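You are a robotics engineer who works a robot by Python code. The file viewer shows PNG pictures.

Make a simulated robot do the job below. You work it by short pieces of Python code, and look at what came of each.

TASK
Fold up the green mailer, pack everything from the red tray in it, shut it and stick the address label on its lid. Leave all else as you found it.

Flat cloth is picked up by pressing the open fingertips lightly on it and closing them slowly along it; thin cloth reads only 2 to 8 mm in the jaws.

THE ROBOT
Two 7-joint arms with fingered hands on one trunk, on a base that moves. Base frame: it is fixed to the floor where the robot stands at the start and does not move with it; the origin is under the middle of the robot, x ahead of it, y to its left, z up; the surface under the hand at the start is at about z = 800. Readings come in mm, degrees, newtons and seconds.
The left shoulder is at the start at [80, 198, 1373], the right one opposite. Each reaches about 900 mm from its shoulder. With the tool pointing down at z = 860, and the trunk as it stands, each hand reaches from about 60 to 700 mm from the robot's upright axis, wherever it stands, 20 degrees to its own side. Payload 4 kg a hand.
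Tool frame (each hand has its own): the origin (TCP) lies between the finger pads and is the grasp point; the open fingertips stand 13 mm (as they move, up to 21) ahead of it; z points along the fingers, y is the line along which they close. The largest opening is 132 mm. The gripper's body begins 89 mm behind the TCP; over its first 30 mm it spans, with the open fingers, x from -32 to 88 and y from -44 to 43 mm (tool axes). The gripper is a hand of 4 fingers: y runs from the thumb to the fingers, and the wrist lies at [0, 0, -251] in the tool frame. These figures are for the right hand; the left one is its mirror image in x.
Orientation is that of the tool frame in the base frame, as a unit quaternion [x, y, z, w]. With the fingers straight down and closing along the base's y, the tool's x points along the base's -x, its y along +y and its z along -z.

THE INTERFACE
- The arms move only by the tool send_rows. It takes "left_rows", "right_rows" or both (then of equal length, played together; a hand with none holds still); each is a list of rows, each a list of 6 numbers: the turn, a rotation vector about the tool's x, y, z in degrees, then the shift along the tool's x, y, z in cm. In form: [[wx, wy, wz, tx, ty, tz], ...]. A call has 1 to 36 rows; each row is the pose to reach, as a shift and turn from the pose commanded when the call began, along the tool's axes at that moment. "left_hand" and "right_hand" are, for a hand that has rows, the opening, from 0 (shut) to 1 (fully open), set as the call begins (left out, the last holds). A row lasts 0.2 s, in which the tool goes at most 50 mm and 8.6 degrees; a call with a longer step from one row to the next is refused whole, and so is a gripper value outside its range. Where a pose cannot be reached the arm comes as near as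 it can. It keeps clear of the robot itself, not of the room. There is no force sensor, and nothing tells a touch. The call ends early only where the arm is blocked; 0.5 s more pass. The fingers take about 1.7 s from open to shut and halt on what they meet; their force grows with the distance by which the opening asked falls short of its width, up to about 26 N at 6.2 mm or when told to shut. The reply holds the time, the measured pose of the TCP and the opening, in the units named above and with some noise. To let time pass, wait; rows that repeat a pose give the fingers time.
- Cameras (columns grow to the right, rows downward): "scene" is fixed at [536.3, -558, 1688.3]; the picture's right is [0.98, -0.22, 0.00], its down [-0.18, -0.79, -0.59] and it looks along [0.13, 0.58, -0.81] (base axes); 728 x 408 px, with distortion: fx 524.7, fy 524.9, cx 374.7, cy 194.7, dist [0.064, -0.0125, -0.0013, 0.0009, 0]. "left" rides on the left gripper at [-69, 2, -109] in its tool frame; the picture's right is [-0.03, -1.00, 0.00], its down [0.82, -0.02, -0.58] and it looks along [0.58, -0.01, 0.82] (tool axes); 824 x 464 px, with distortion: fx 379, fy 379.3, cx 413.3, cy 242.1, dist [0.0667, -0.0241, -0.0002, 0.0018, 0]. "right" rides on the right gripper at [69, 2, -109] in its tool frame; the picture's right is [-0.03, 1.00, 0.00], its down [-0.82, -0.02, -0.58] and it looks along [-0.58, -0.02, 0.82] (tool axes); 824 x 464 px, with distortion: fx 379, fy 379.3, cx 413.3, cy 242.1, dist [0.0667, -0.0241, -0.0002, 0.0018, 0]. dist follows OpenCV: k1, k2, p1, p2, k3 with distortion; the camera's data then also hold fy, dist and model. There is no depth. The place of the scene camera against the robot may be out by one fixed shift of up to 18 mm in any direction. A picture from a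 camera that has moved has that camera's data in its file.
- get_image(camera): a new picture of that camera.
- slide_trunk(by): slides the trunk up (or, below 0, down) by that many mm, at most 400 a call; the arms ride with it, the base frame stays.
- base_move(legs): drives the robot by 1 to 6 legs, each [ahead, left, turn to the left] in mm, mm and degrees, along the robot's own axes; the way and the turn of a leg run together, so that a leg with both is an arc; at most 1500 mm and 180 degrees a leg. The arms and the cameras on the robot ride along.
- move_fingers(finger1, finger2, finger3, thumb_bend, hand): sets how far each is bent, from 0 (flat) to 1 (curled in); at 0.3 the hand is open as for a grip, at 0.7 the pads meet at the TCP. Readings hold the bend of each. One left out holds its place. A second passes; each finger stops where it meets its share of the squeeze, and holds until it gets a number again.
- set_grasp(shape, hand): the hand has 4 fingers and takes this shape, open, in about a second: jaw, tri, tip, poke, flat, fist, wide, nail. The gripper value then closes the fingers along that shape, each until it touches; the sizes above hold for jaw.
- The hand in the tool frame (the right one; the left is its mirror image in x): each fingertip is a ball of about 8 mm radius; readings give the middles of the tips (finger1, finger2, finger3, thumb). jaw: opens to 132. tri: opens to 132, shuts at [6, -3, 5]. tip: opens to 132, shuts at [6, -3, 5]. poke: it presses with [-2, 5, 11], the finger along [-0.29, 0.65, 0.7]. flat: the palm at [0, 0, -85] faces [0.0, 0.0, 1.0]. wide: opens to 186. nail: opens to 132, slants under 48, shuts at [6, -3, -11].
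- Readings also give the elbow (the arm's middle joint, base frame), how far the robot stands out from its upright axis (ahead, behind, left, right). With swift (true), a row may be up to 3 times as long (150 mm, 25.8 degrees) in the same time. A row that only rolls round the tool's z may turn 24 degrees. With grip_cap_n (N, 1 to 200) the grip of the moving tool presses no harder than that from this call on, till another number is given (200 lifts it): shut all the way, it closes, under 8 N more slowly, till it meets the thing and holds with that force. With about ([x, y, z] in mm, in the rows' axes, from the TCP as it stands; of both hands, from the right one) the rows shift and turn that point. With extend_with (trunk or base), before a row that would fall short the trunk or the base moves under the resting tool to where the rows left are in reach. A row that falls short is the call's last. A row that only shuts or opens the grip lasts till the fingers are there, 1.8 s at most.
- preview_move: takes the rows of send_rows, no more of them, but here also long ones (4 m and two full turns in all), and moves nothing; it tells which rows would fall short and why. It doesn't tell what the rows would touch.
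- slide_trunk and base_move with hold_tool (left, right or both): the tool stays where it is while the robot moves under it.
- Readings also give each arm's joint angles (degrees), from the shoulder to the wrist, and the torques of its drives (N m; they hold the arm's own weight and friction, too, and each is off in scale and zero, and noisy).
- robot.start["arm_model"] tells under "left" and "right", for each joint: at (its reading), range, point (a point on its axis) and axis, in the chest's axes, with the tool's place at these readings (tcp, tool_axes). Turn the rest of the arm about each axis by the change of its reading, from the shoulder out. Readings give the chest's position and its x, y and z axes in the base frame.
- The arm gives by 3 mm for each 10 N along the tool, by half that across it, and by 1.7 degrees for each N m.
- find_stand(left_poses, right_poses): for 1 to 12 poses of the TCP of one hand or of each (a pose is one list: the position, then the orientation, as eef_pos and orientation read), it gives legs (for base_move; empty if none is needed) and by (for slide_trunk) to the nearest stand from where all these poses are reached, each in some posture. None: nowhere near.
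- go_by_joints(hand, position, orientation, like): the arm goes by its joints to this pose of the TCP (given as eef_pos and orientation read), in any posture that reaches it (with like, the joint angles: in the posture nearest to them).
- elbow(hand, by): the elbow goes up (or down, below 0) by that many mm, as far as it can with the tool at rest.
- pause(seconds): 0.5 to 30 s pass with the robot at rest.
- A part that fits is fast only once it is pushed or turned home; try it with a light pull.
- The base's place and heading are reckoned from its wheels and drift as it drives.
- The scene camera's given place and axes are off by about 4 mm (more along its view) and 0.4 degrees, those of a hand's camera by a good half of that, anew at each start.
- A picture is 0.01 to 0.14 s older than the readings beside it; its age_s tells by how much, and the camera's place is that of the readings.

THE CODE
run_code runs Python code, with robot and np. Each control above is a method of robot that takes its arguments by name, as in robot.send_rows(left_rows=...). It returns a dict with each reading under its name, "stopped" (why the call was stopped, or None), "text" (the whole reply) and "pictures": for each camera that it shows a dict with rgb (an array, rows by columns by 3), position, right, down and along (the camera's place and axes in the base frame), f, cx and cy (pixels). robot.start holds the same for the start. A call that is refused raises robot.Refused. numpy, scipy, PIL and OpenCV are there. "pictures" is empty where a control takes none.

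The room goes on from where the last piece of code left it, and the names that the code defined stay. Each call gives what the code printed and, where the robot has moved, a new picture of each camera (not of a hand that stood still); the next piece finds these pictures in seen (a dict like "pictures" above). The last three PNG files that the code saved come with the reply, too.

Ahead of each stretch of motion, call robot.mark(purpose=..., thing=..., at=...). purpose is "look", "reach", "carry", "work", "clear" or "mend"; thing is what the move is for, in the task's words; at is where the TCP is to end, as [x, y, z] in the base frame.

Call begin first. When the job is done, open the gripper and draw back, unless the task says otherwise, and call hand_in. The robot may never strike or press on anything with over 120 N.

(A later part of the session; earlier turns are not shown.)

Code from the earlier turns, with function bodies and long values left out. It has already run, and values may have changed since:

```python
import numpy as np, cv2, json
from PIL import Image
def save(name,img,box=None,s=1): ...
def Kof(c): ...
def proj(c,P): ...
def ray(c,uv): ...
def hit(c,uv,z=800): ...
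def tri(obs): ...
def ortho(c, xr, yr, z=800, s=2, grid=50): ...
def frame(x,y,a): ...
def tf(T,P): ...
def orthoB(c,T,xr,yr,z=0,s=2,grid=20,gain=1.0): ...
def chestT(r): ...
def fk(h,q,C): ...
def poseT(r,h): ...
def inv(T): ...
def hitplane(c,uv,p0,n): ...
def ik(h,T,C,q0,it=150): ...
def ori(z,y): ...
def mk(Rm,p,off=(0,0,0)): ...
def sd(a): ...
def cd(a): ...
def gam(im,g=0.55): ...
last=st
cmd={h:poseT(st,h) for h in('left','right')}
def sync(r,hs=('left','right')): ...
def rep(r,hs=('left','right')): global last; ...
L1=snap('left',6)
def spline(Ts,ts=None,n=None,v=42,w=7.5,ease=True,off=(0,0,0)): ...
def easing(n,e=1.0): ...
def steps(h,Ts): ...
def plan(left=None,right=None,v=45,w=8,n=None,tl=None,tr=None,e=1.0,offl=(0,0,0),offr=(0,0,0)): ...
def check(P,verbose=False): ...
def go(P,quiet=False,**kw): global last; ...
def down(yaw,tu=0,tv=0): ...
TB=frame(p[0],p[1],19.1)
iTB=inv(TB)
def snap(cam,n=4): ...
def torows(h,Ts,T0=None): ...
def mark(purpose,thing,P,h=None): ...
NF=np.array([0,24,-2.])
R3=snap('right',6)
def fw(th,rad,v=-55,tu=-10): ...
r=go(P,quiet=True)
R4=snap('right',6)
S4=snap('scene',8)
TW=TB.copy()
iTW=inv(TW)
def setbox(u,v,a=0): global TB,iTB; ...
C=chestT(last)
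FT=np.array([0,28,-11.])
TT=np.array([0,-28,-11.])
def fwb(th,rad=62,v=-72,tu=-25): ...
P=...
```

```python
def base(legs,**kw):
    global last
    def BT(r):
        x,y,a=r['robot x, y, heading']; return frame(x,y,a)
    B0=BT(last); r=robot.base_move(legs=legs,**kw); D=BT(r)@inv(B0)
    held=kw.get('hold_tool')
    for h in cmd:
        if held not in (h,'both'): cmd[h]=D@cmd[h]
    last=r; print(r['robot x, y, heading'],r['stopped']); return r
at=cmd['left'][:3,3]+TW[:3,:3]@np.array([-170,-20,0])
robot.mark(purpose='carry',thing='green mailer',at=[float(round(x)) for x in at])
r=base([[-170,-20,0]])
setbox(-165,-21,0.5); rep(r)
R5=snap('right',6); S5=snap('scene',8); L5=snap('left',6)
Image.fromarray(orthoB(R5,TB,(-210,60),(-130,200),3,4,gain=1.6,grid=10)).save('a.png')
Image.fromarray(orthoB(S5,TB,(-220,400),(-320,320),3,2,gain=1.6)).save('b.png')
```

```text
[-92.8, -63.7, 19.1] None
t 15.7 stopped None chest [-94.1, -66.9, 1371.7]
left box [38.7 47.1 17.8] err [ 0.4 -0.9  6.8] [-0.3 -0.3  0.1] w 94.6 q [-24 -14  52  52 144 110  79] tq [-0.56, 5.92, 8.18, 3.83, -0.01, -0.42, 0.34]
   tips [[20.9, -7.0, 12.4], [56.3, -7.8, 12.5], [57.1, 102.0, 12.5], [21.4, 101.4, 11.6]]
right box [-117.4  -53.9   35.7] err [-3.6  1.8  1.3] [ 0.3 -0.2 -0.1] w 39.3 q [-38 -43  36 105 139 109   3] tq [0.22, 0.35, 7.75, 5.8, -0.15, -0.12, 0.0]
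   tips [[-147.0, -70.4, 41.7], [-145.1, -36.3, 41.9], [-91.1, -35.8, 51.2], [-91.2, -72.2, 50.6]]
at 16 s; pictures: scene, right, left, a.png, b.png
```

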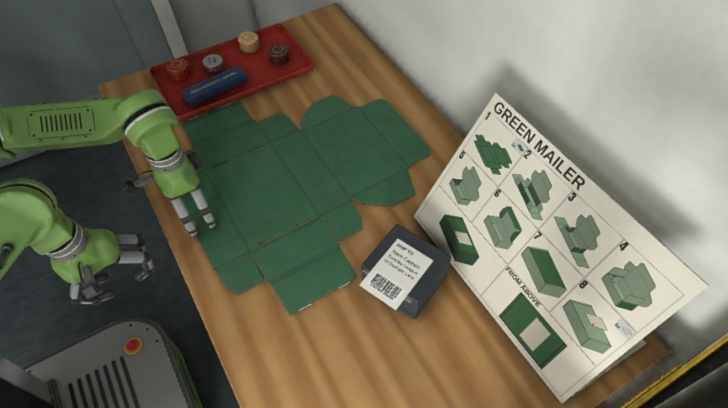

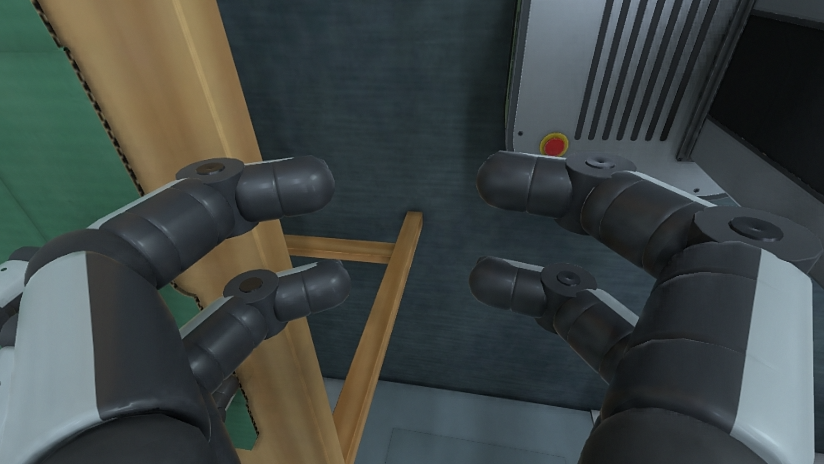

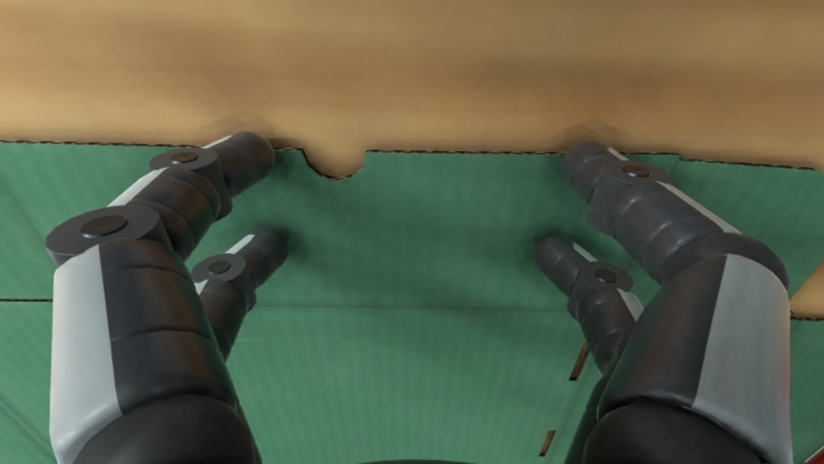

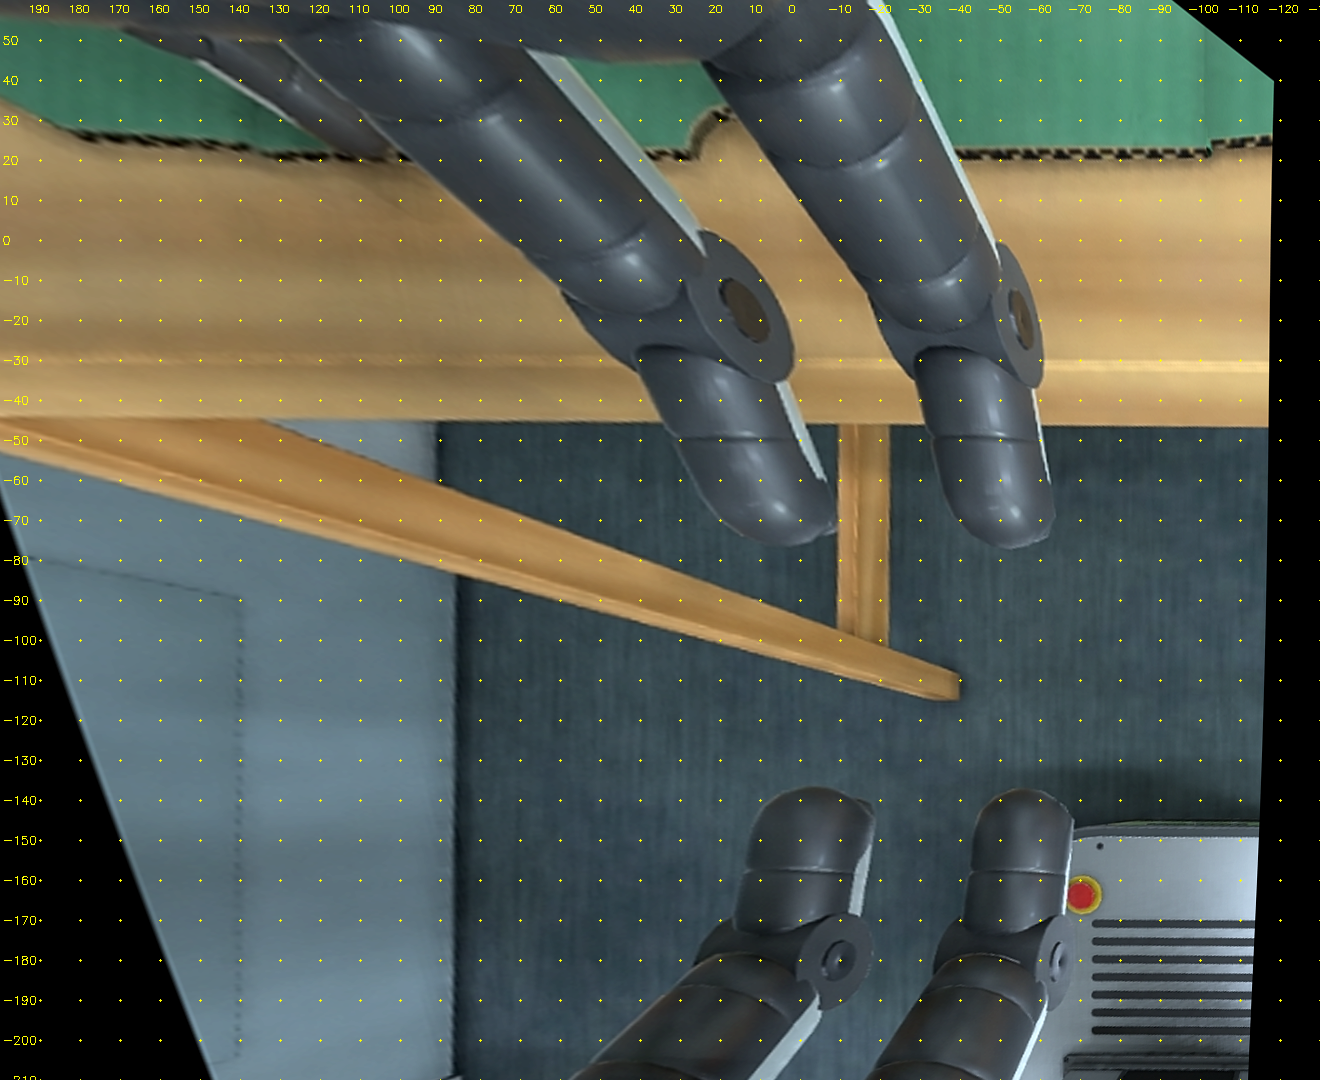

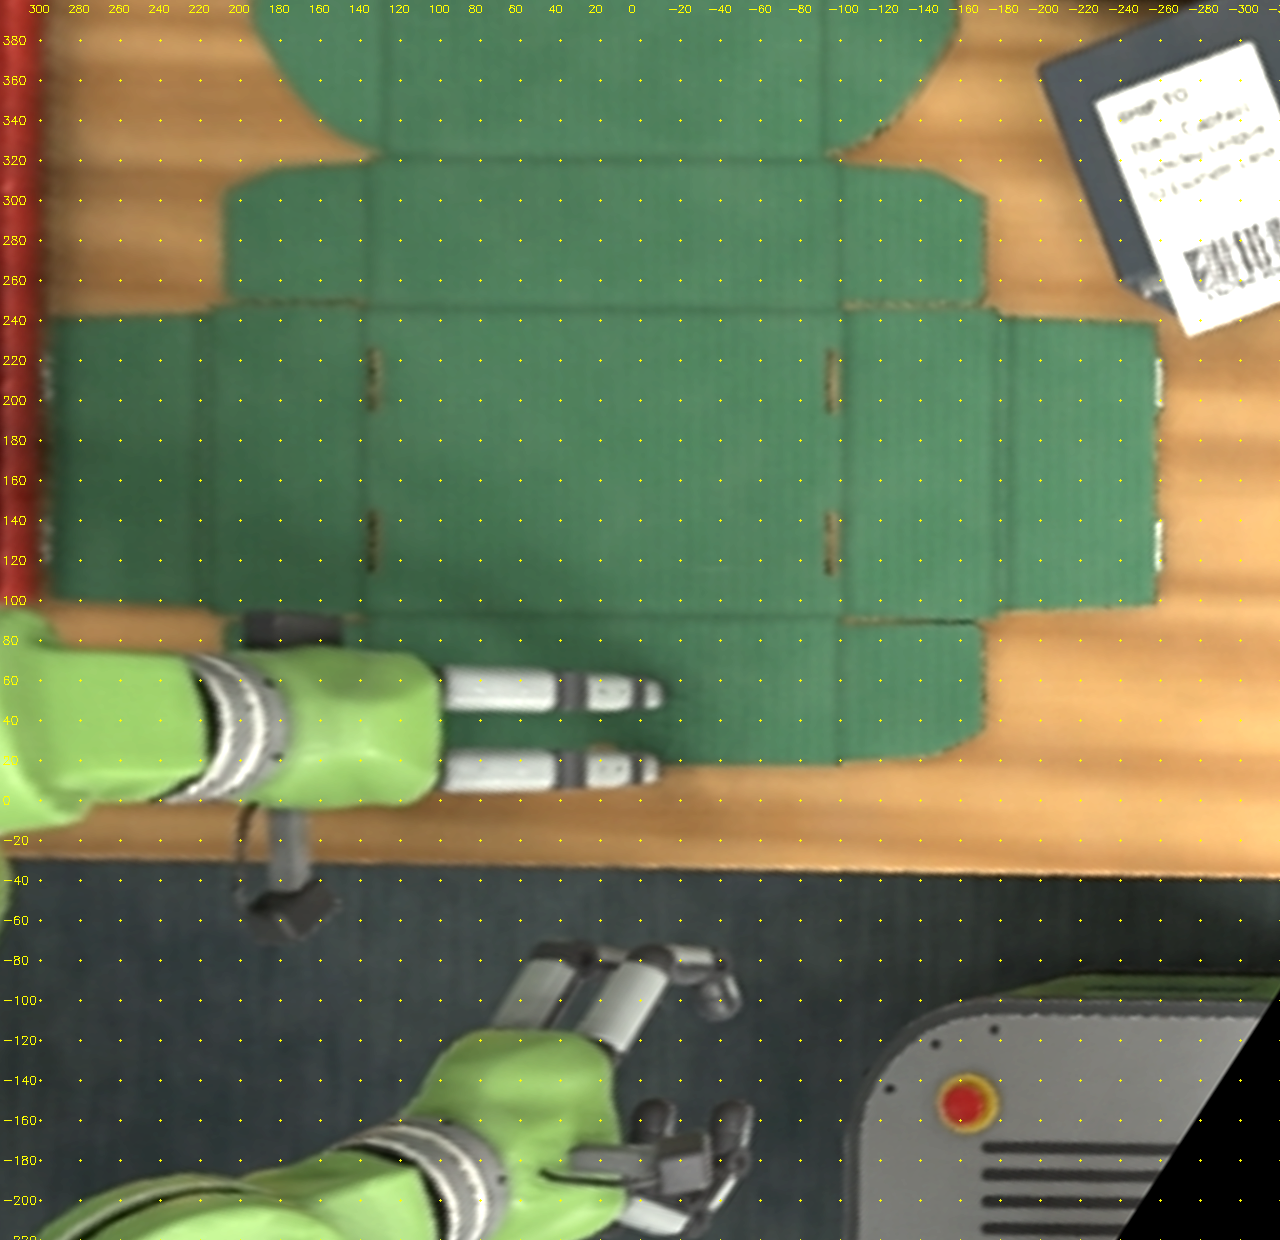

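```python
setbox(5,-3,0.3)
sync(last,('right',))
cmd['left'][:2,3]=poseT(last,'left')[:2,3]
P=plan(left=[mk(down(-90),[-122,32,32]),mk(down(-90),[-40,35,45]),mk(down(-90),[36,36,30]),mk(down(-90),[40,36,10])],tl=[1.5,2.5,2.5,2],n=9)
P2=dict(left=P['left']+[TB@mk(down(-90),[40-d,36-d*20/170,10]) for d in (5,15,28,40)])
check(P2)
mark('mend','green mailer',P2)
r=go(P2,left_hand=1.0)
S5=snap('scene',6)
Image.fromarray(orthoB(S5,TB,(-260,200),(-320,320),3,2,gain=1.6)).save('b.png')
```

```text
left 13 rows; ik worst 0.2 end q [-18.  25.  28.  26. 151.  96.  79.]
every row is in reach
left fingertips at the last pose, as now bent (base frame): [[438.0, 98.0, 810.0], [473.0, 109.0, 811.0], [436.0, 212.0, 811.0], [402.0, 201.0, 810.0]]
t 18.8 stopped None chest [-91.5, -66.4, 1372.6]
left box [-0.2 30.5 15.2] err [-0.2 -0.8  5.2] [-0.2 -0.4 -0.2] w 131.4 q [-18  23  28  31 150  99  78] tq [-0.34, 17.3, 13.02, 6.35, 0.19, -0.05, 0.24]
   tips [[-18.9, -43.4, 8.9], [17.4, -43.1, 10.4], [17.5, 104.7, 10.5], [-17.3, 104.3, 10.6]]
at 19 s; pictures: scene, left, b.png
```

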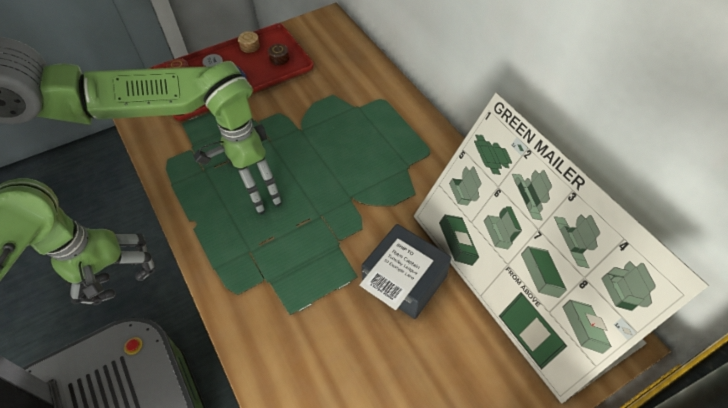

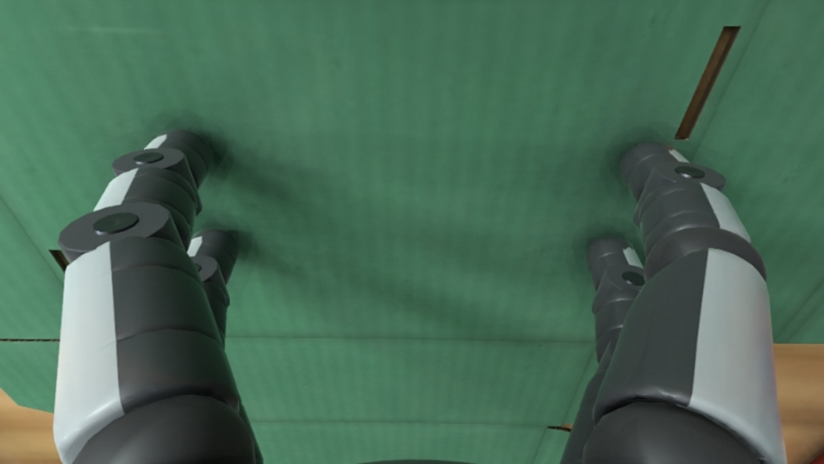

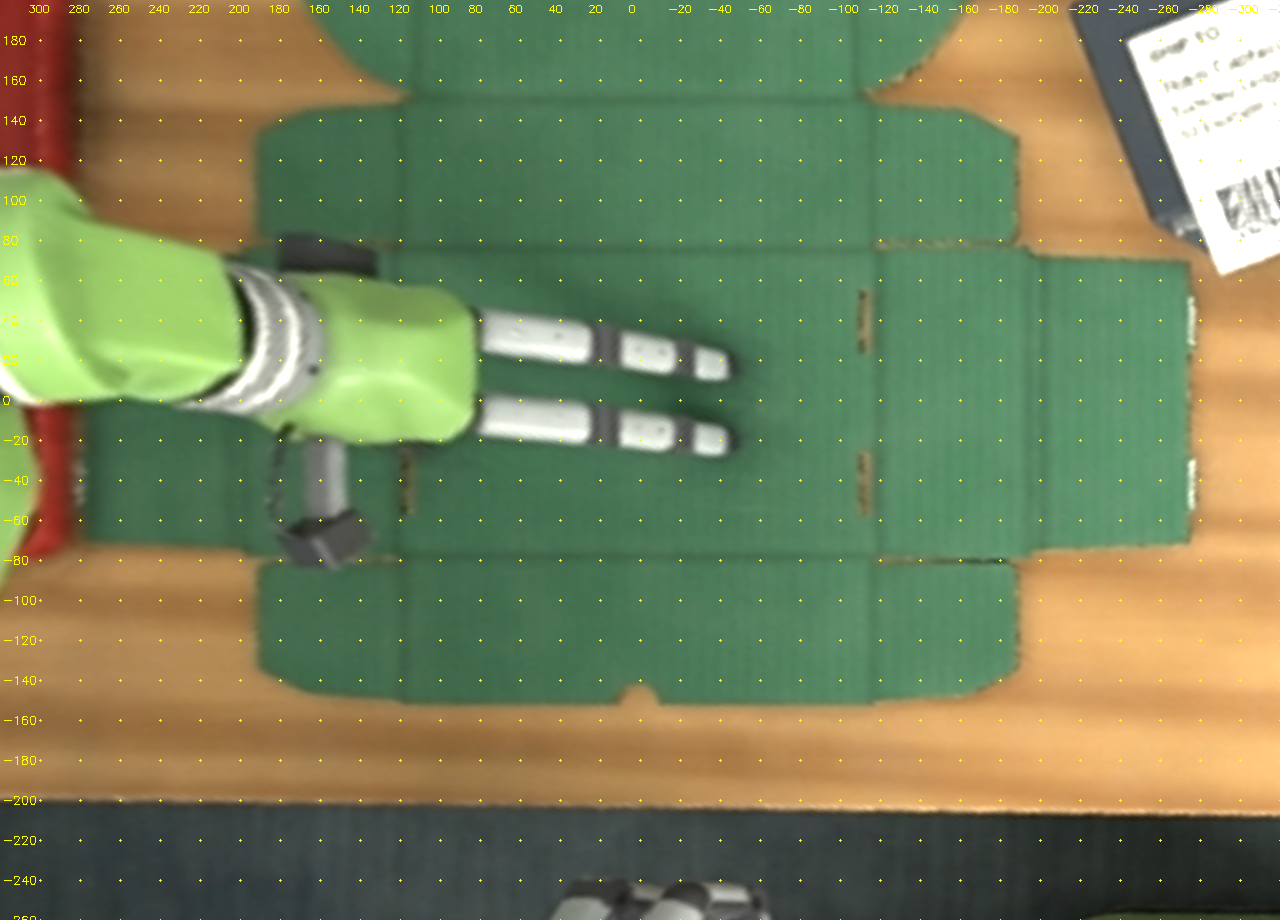

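```python
setbox(5,-3,0.3)
LT=np.array([18,-74,5.]); RT=np.array([0,-74,5.])
robot.mark(purpose='mend',thing='green mailer',at=[float(round(x)) for x in tf(TB,[69,160,20])])
r=robot.slide_trunk(by=-65,hold_tool='both'); rep(r)
sync(r,('right',)); T=poseT(r,'left'); 
def lp(u,z,v=236): return mk(down(-90,7,3),[u,v,z],LT)
def rp(u,z,v=-227): return mk(down(180,3,0),[u,v,z],RT)
Pa=plan(left=[mk(down(-90,1,1),[8,42,32]),lp(80,32,215),lp(90,22),lp(90,6.5)],right=[mk(down(180,-4,0),[-160,-150,55]),rp(70,42,-222),rp(90,24),rp(90,6.5)],tl=[3,4,1.5,1.5],tr=[4,4,1.3,1.3],n=12)
check(Pa)
```

```text
t 21.8 stopped None chest [-92.7, -65.4, 1327.2]
left box [-0.1 32.3 17.1] err [-0.1  1.   7.1] [-0.2 -0.3  0.3] w 131.4 q [-18  20  35  36 145 110  73] tq [-0.56, 16.77, 13.63, 6.78, 0.1, -0.01, 0.31]
   tips [[-18.2, -41.8, 10.8], [18.1, -41.2, 12.2], [17.0, 106.6, 12.4], [-17.8, 105.9, 12.6]]
right box [-285.8  -71.6   35.6] err [ 1.5 -0.2 -0.1] [0.  0.2 0. ] w 39.3 q [-38 -43  36 113 132 121  -5] tq [0.19, 0.25, 7.66, 5.75, -0.19, -0.11, 0.03]
   tips [[-315.3, -88.2, 41.7], [-313.6, -54.1, 41.9], [-259.5, -53.5, 51.0], [-259.5, -89.9, 50.5]]
left 12 rows; ik worst 5.5 end q [ -2.  71. -15.  14. 156.  91.  64.]
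right 12 rows; ik worst 0.1 end q [  3.  25.  24.  44. 140. 117. -42.]
every row is in reach
left fingertips at the last pose, as now bent (base frame): [[470.0, 227.0, 824.0], [504.0, 239.0, 821.0], [453.0, 378.0, 813.0], [420.0, 366.0, 817.0]]
right fingertips at the last pose, as now bent (base frame): [[518.0, -110.0, 828.0], [507.0, -75.0, 828.0], [559.0, -57.0, 825.0], [571.0, -91.0, 824.0]]
at 22 s; pictures: scene
```

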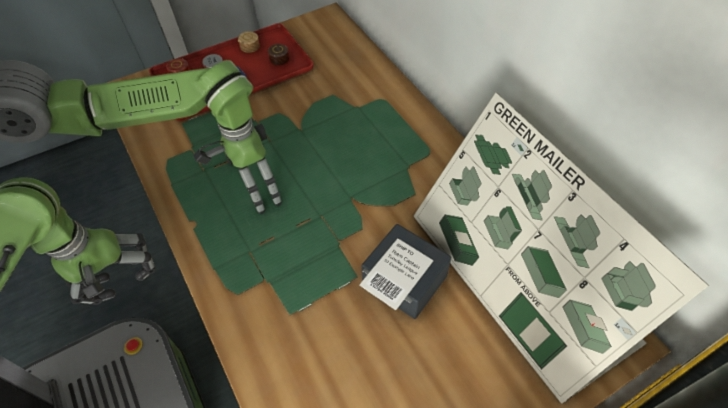

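```python
Pb={'left':Pa['left']+[TB@lp(u,6.5) for u in (85,77,66,50)],'right':Pa['right']+[TB@rp(u,6.5) for u in (85,77,66,50)]}
mark('mend','green mailer',Pb)
r=go(Pb,right_hand=1.0)
S5=snap('scene',6)
Image.fromarray(orthoB(S5,TB,(-260,400),(-320,320),3,2,gain=1.6)).save('b.png')
```

```text
t 25.6 stopped None chest [-89.7, -64.6, 1324.5]
left box [ 31.9 162.9  23.7] err [-1.   0.4  6.2] [-0.1 -0.3  0.2] w 131.4 q [ -2  37  11  44 142 121  51] tq [-0.94, 18.74, 13.53, 6.96, -0.01, 0.09, 0.33]
   tips [[13.4, 88.6, 23.6], [49.5, 89.1, 20.5], [48.3, 236.7, 13.0], [13.7, 236.2, 17.5]]
right box [ -25.6 -226.    16.5] err [-2.   1.   1.1] [-0.1 -0.4 -0.3] w 131.9 q [  3  10  35  52 136 124 -46] tq [-0.18, 12.4, 11.42, 4.8, -0.1, 0.31, -0.06]
   tips [[-100.3, -243.4, 14.7], [-99.7, -207.7, 13.7], [47.8, -209.0, 7.8], [47.7, -245.1, 6.4]]
at 26 s; pictures: scene, right, left, b.png
```

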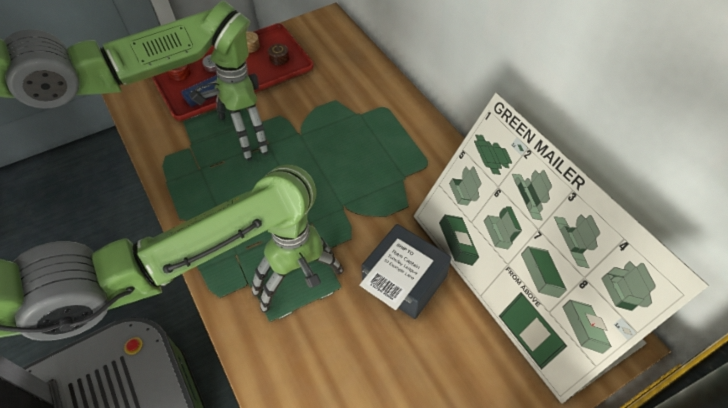

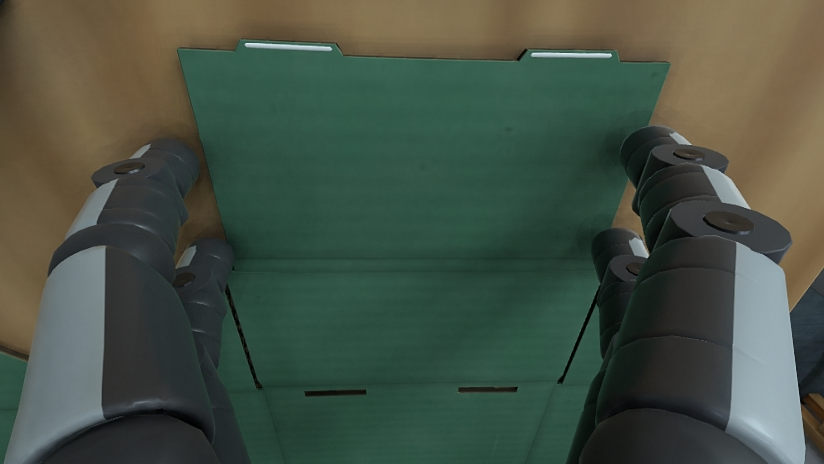

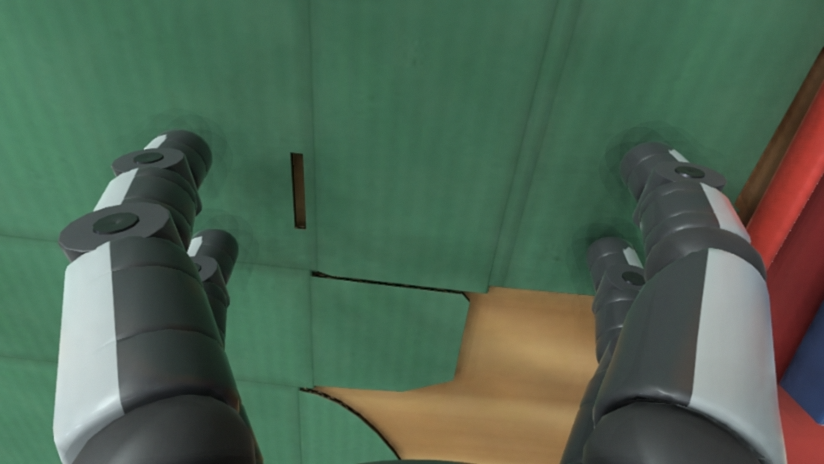

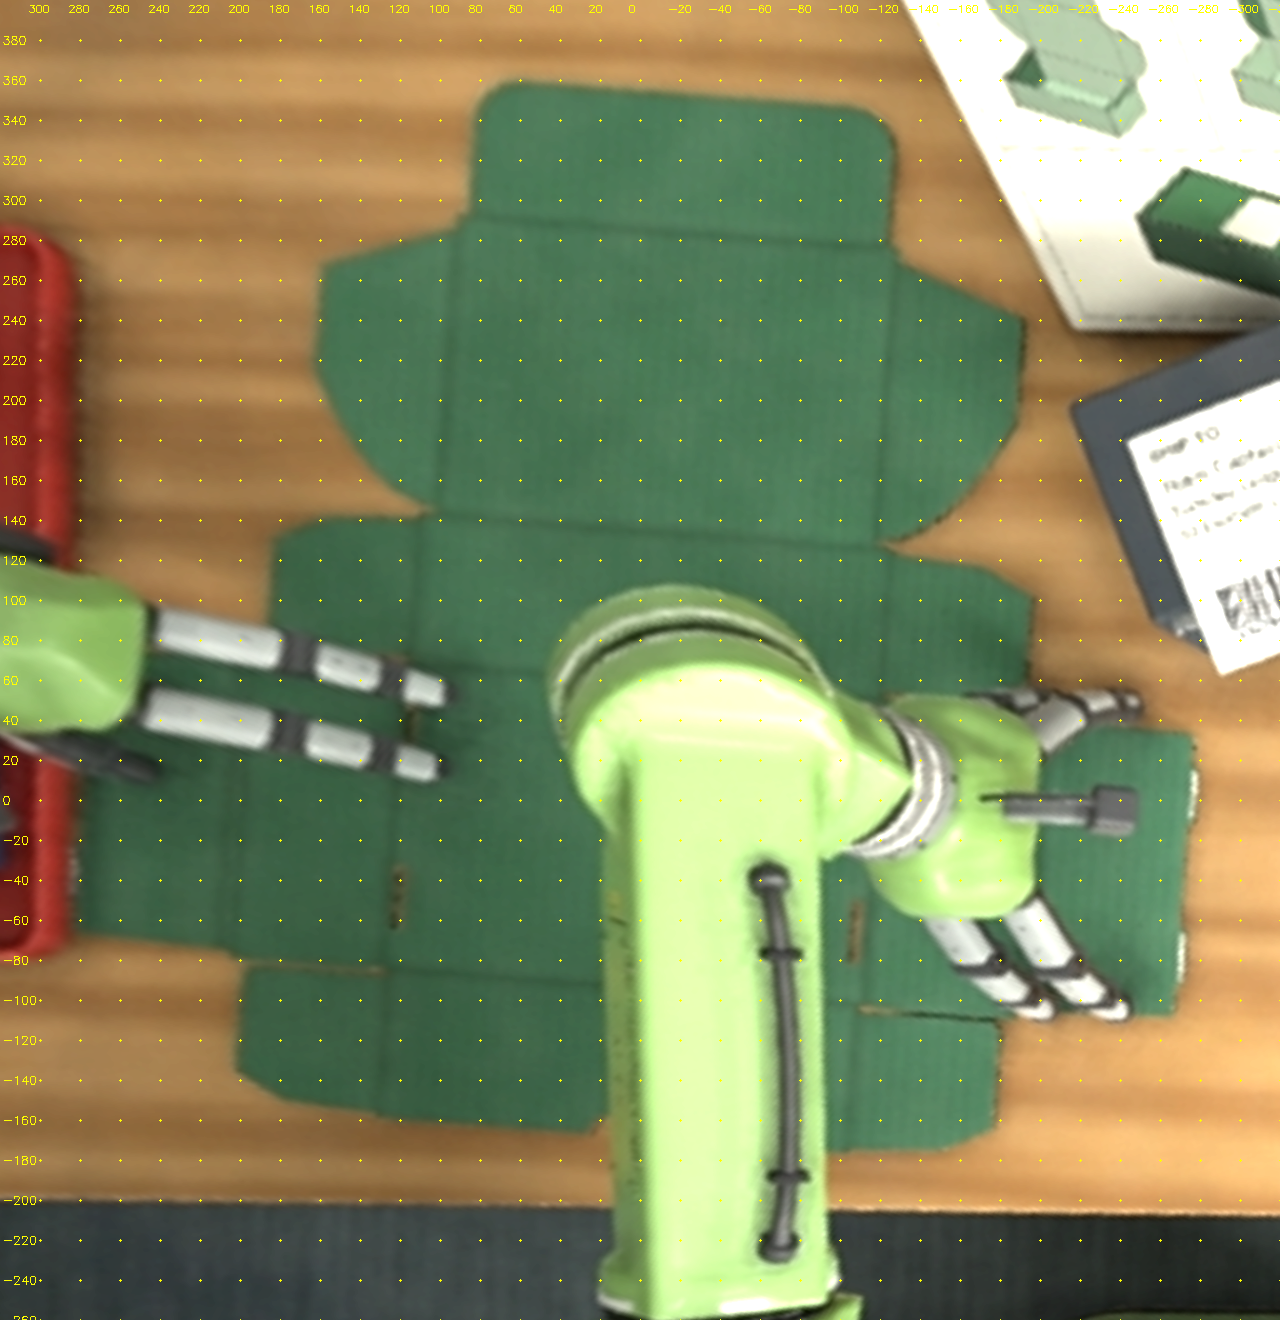

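```python
sync(last,('left',))
Lw=[lp(70,16),lp(85,14),lp(87,6),lp(78,5.5),lp(64,5.5),lp(48,5.5)]+[lp(u,5.5) for u in (28,4,-22,-48,-70,-84,-90)]
Rw=[rp(50,6)]*6+[rp(u+2,6) for u in (28,4,-22,-48,-70,-84,-90)]
P={'left':[TB@T for T in Lw],'right':[TB@T for T in Rw]}
check(P)
mark('carry','green mailer',P)
r=go(P)
setbox(-163,-3,0.3)
S5=snap('scene',6); R5=snap('right',4); L5=snap('left',4)
Image.fromarray(orthoB(S5,TB,(-200,400),(-320,320),2.5,2,gain=1.6)).save('a.png')
Image.fromarray(orthoB(R5,TB,(-160,160),(-300,20),2.5,3.5,gain=1.6,grid=10)).save('b.png')
Image.fromarray(orthoB(L5,TB,(-40,280),(0,320),2.5,3.5,gain=1.3,grid=10)).save('c.png')
```

```text
left 13 rows; ik worst 0.1 end q [ -3.  -2.  33.  72. 128. 142.  38.]
right 13 rows; ik worst 0.1 end q [  5. -24.  50.  76. 131. 133. -54.]
left hand would fall short: row 3 (row 3: the arm is stretched; short by 5.0 mm and 0.0 degrees; another posture of the arm reaches the last pose; with extend_with the robot looks for a place from which the rows are in reach)
left fingertips at the last pose, as now bent (base frame): [[301.0, 167.0, 817.0], [335.0, 179.0, 813.0], [285.0, 318.0, 805.0], [251.0, 306.0, 810.0]]
right fingertips at the last pose, as now bent (base frame): [[306.0, -184.0, 814.0], [294.0, -150.0, 813.0], [434.0, -101.0, 806.0], [446.0, -135.0, 805.0]]
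t 26.9 stopped None chest [-91.7, -63.8, 1326.0]
left box [ 71.1 163.1  21.8] err [178.2   0.6   5.3] [-0.2 -0.1 -0.2] w 131.4 q [ -2  63  -2  12 155  95  62] tq [-0.88, 21.71, 13.42, 6.18, 0.12, 0.09, 0.34]
   tips [[51.9, 89.0, 21.9], [88.1, 89.1, 18.7], [88.0, 236.7, 10.9], [53.5, 236.5, 15.6]]
right box [ -24.6 -226.2   15.2] err [137.    0.8   0.3] [-0.1 -0.3 -0.2] w 131.8 q [  3  10  35  52 137 124 -46] tq [0.06, 11.5, 11.76, 5.24, -0.14, 0.16, 0.06]
   tips [[-99.2, -243.8, 13.6], [-98.8, -208.1, 12.5], [47.4, -208.6, 7.0], [49.1, -244.8, 6.6]]
at 27 s; pictures: scene, left, a.png, b.png, c.png
```

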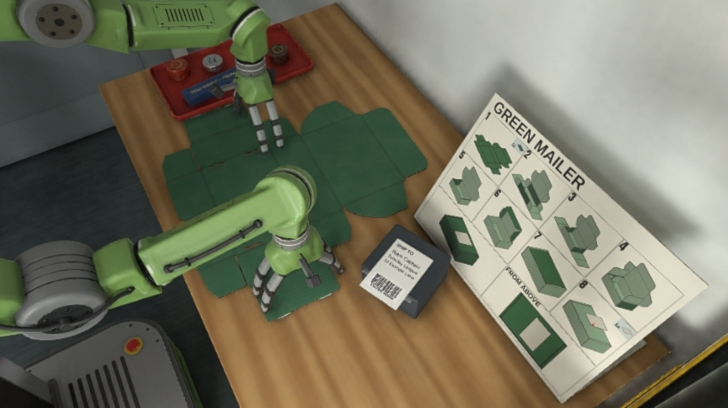

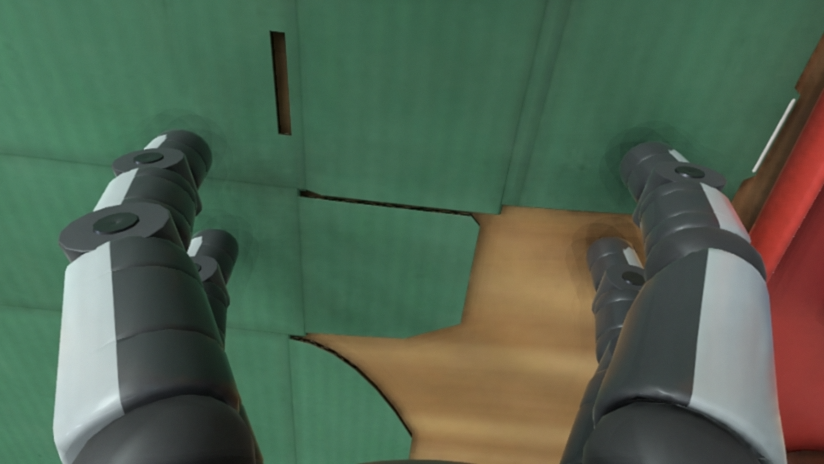

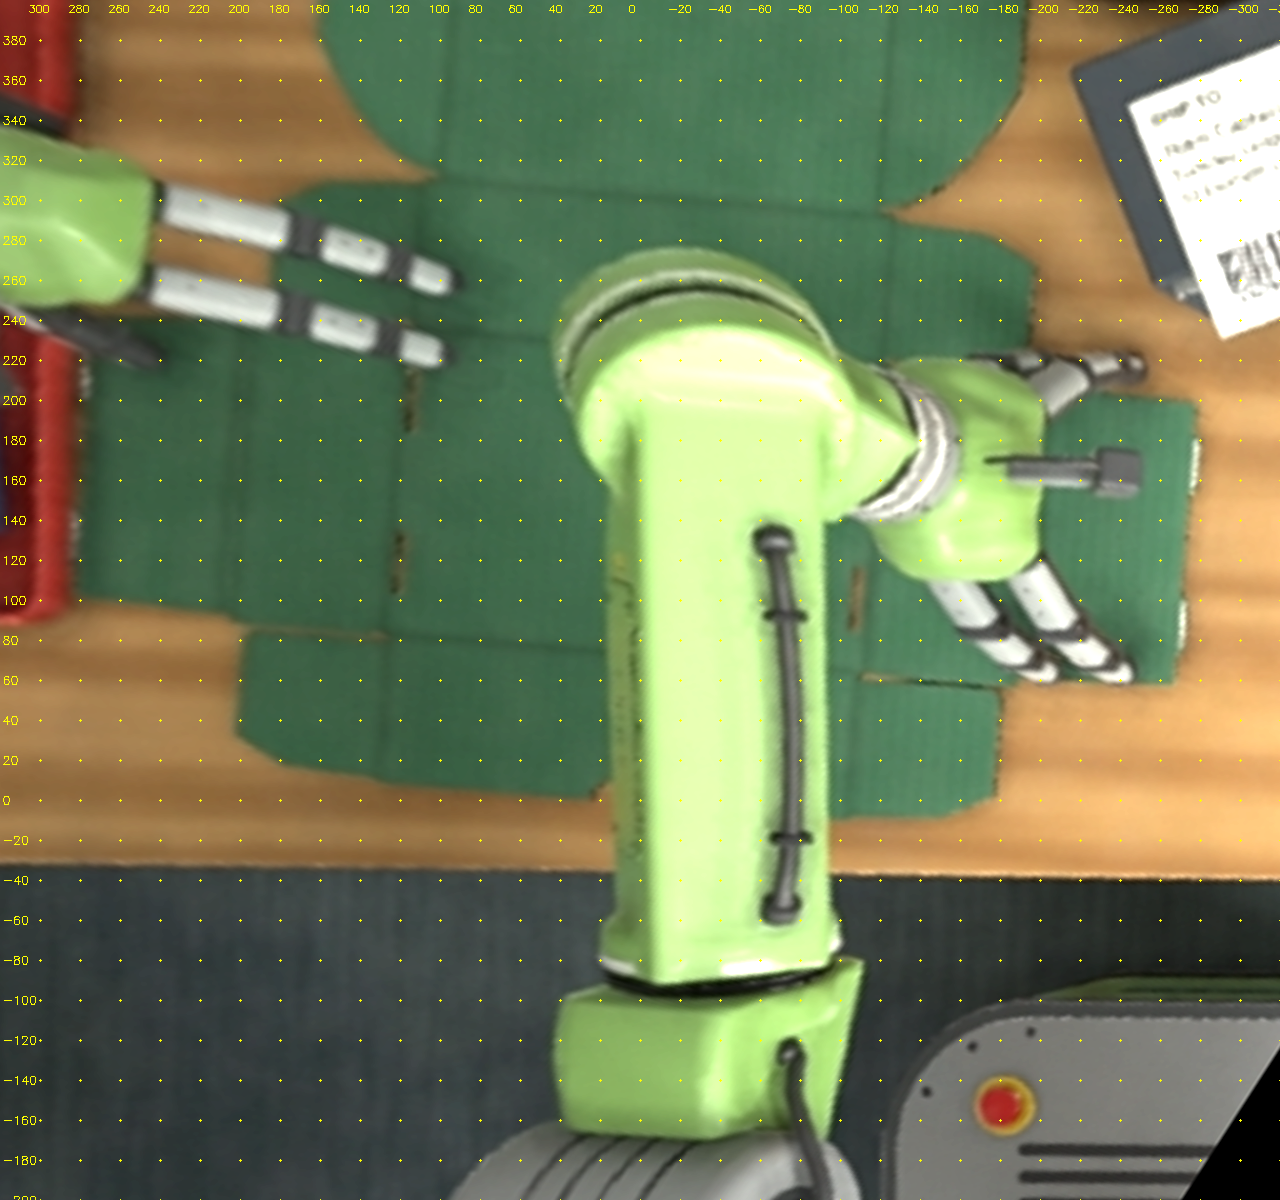

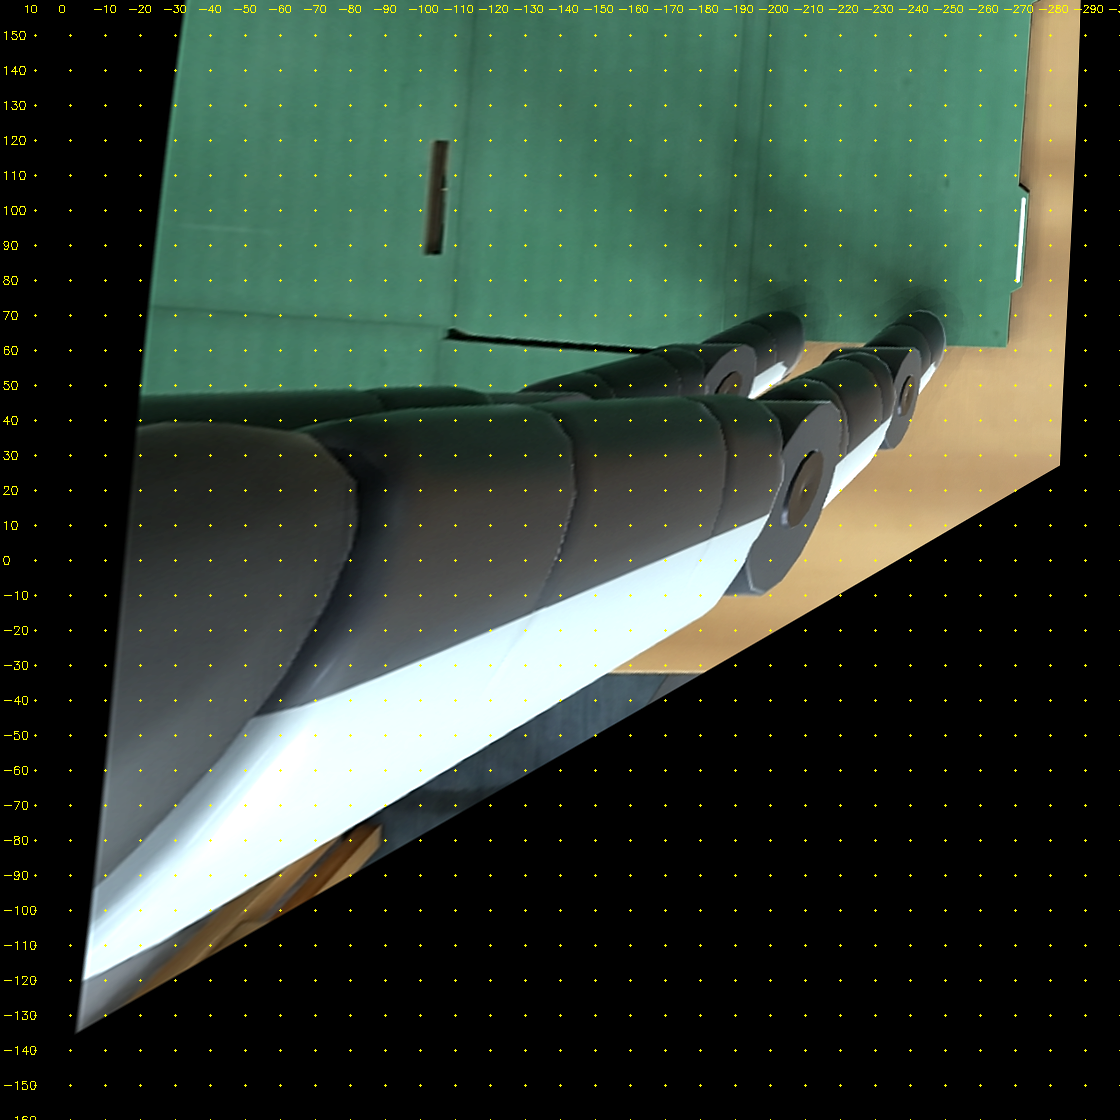

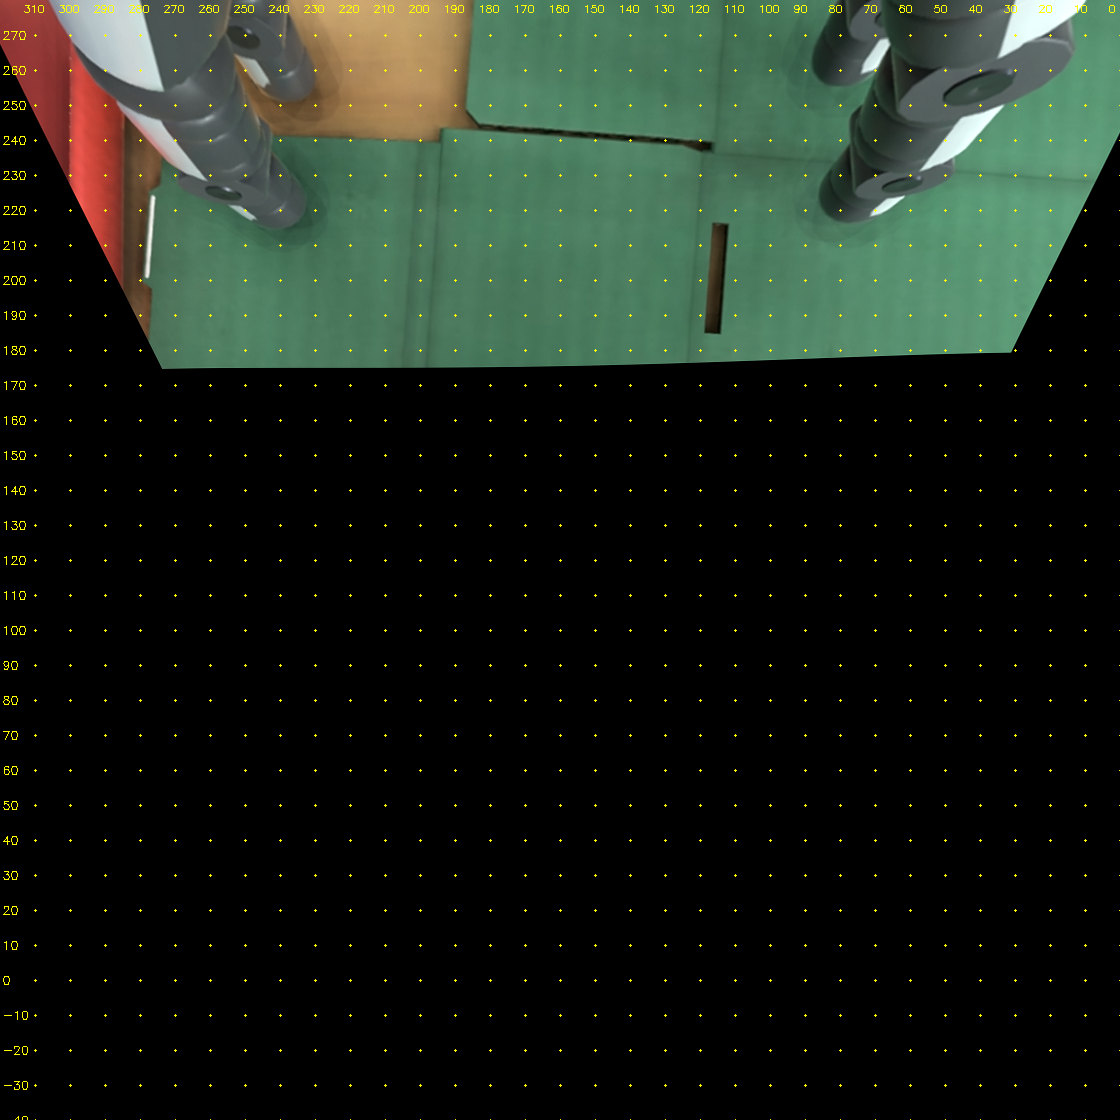

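```python
print(last['text'][:500])
setbox(5,-3,0.3)
sync(last,('left',)); cmd['right']=TB@rp(50,6)
def go(P,quiet=False,force=False,**kw):
    global last
    n=len(next(iter(P.values())))
    if not force:
        idx=list(range(n)) if n<=36 else [int(round(i)) for i in np.linspace(0,n-1,36)]
        pv=robot.preview_move(**{h+'_rows':torows(h,[Ts[i] for i in idx]) for h,Ts in P.items()})['text']
        if not pv.startswith('every row is in reach'):
            raise RuntimeError('NOT RUN: '+pv)
    for i in range(0,n,36):
        a={h+'_rows':torows(h,Ts[i:i+36]) for h,Ts in P.items()}
        r=robot.send_rows(**a,**(kw if i==0 else {}))
        for h,Ts in P.items(): cmd[h]=Ts[i:i+36][-1]
        if not r['text'].startswith('clock'): print('NOTE',r['text'].split('clock')[0])
        if r['stopped']: print('STOPPED',r['stopped']); break
    last=r
    if not quiet or r['stopped']: rep(r,tuple(P.keys()))
    return r
Lw=[lp(83,8),lp(80,5.5),lp(74,5.5),lp(62,5.5),lp(48,5.5)]+[lp(u,5.5) for u in (28,4,-22,-48,-70,-84,-90)]
Rw=[rp(50,6)]*5+[rp(u+2,6) for u in (28,4,-22,-48,-70,-84,-90)]
P={'left':[TB@T for T in Lw],'right':[TB@T for T in Rw]}
mark('carry','green mailer',P)
r=go(P)
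setbox(-163,-3,0.3)
S5=snap('scene',6); R5=snap('right',4); L5=snap('left',4)
Image.fromarray(orthoB(S5,TB,(-200,400),(-320,320),2.5,2,gain=1.6)).save('a.png')
Image.fromarray(orthoB(R5,TB,(-160,160),(-300,20),2.5,3.5,gain=1.6,grid=10)).save('b.png')
Image.fromarray(orthoB(L5,TB,(-40,280),(0,320),2.5,3.5,gain=1.3,grid=10)).save('c.png')
```

```text
clock: 26.9
left_eef_pos: [461.2, 302.9, 821.8]
left_orientation: [0.984, 0.166, -0.055, 0.038]
left_width: 131.4
left_shape: jaw
left_bend: [0.3, 0.3, 0.3, 0.3]
left_fingertips: [[-18.5, 74.0, 6.4], [17.8, 73.6, 5.2], [17.5, -74.2, 4.6], [-17.3, -73.7, 4.2]]
left_joint angles: [-1.9, 62.9, -2.4, 12.2, 154.8, 95.1, 62.2]
left_joint torques: [-0.88, 21.71, 13.42, 6.18, 0.12, 0.09, 0.34]
left_elbow: [212.7, 243.3, 1199.1]
left hand out of reach, approached as far as the arm can: row 3 (row 3: the 
t 29.8 stopped None chest [-92.4, -65.5, 1329.2]
left box [-109.6  161.2   19.9] err [-2.6 -1.2  3.4] [ 0.1 -0.1  0.2] w 131.3 q [ -3 -12  54  54 136 131  47] tq [-0.71, 11.41, 12.56, 6.19, 0.06, 0.25, 0.27]
   tips [[-128.3, 87.0, 19.5], [-92.1, 87.4, 16.3], [-93.3, 235.1, 9.5], [-127.8, 234.6, 14.1]]
right box [-162.6 -226.5   15.9] err [-1.   0.5  1. ] [-0.1 -0.3 -0.2] w 132.0 q [  5 -23  49  76 131 132 -53] tq [0.14, 5.7, 10.39, 4.77, -0.22, 0.3, -0.01]
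   tips [[-237.3, -244.1, 14.3], [-236.8, -208.4, 13.2], [-87.9, -208.7, 7.5], [-87.6, -245.3, 6.9]]
at 30 s; pictures: scene, right, left, a.png, b.png, c.png
```

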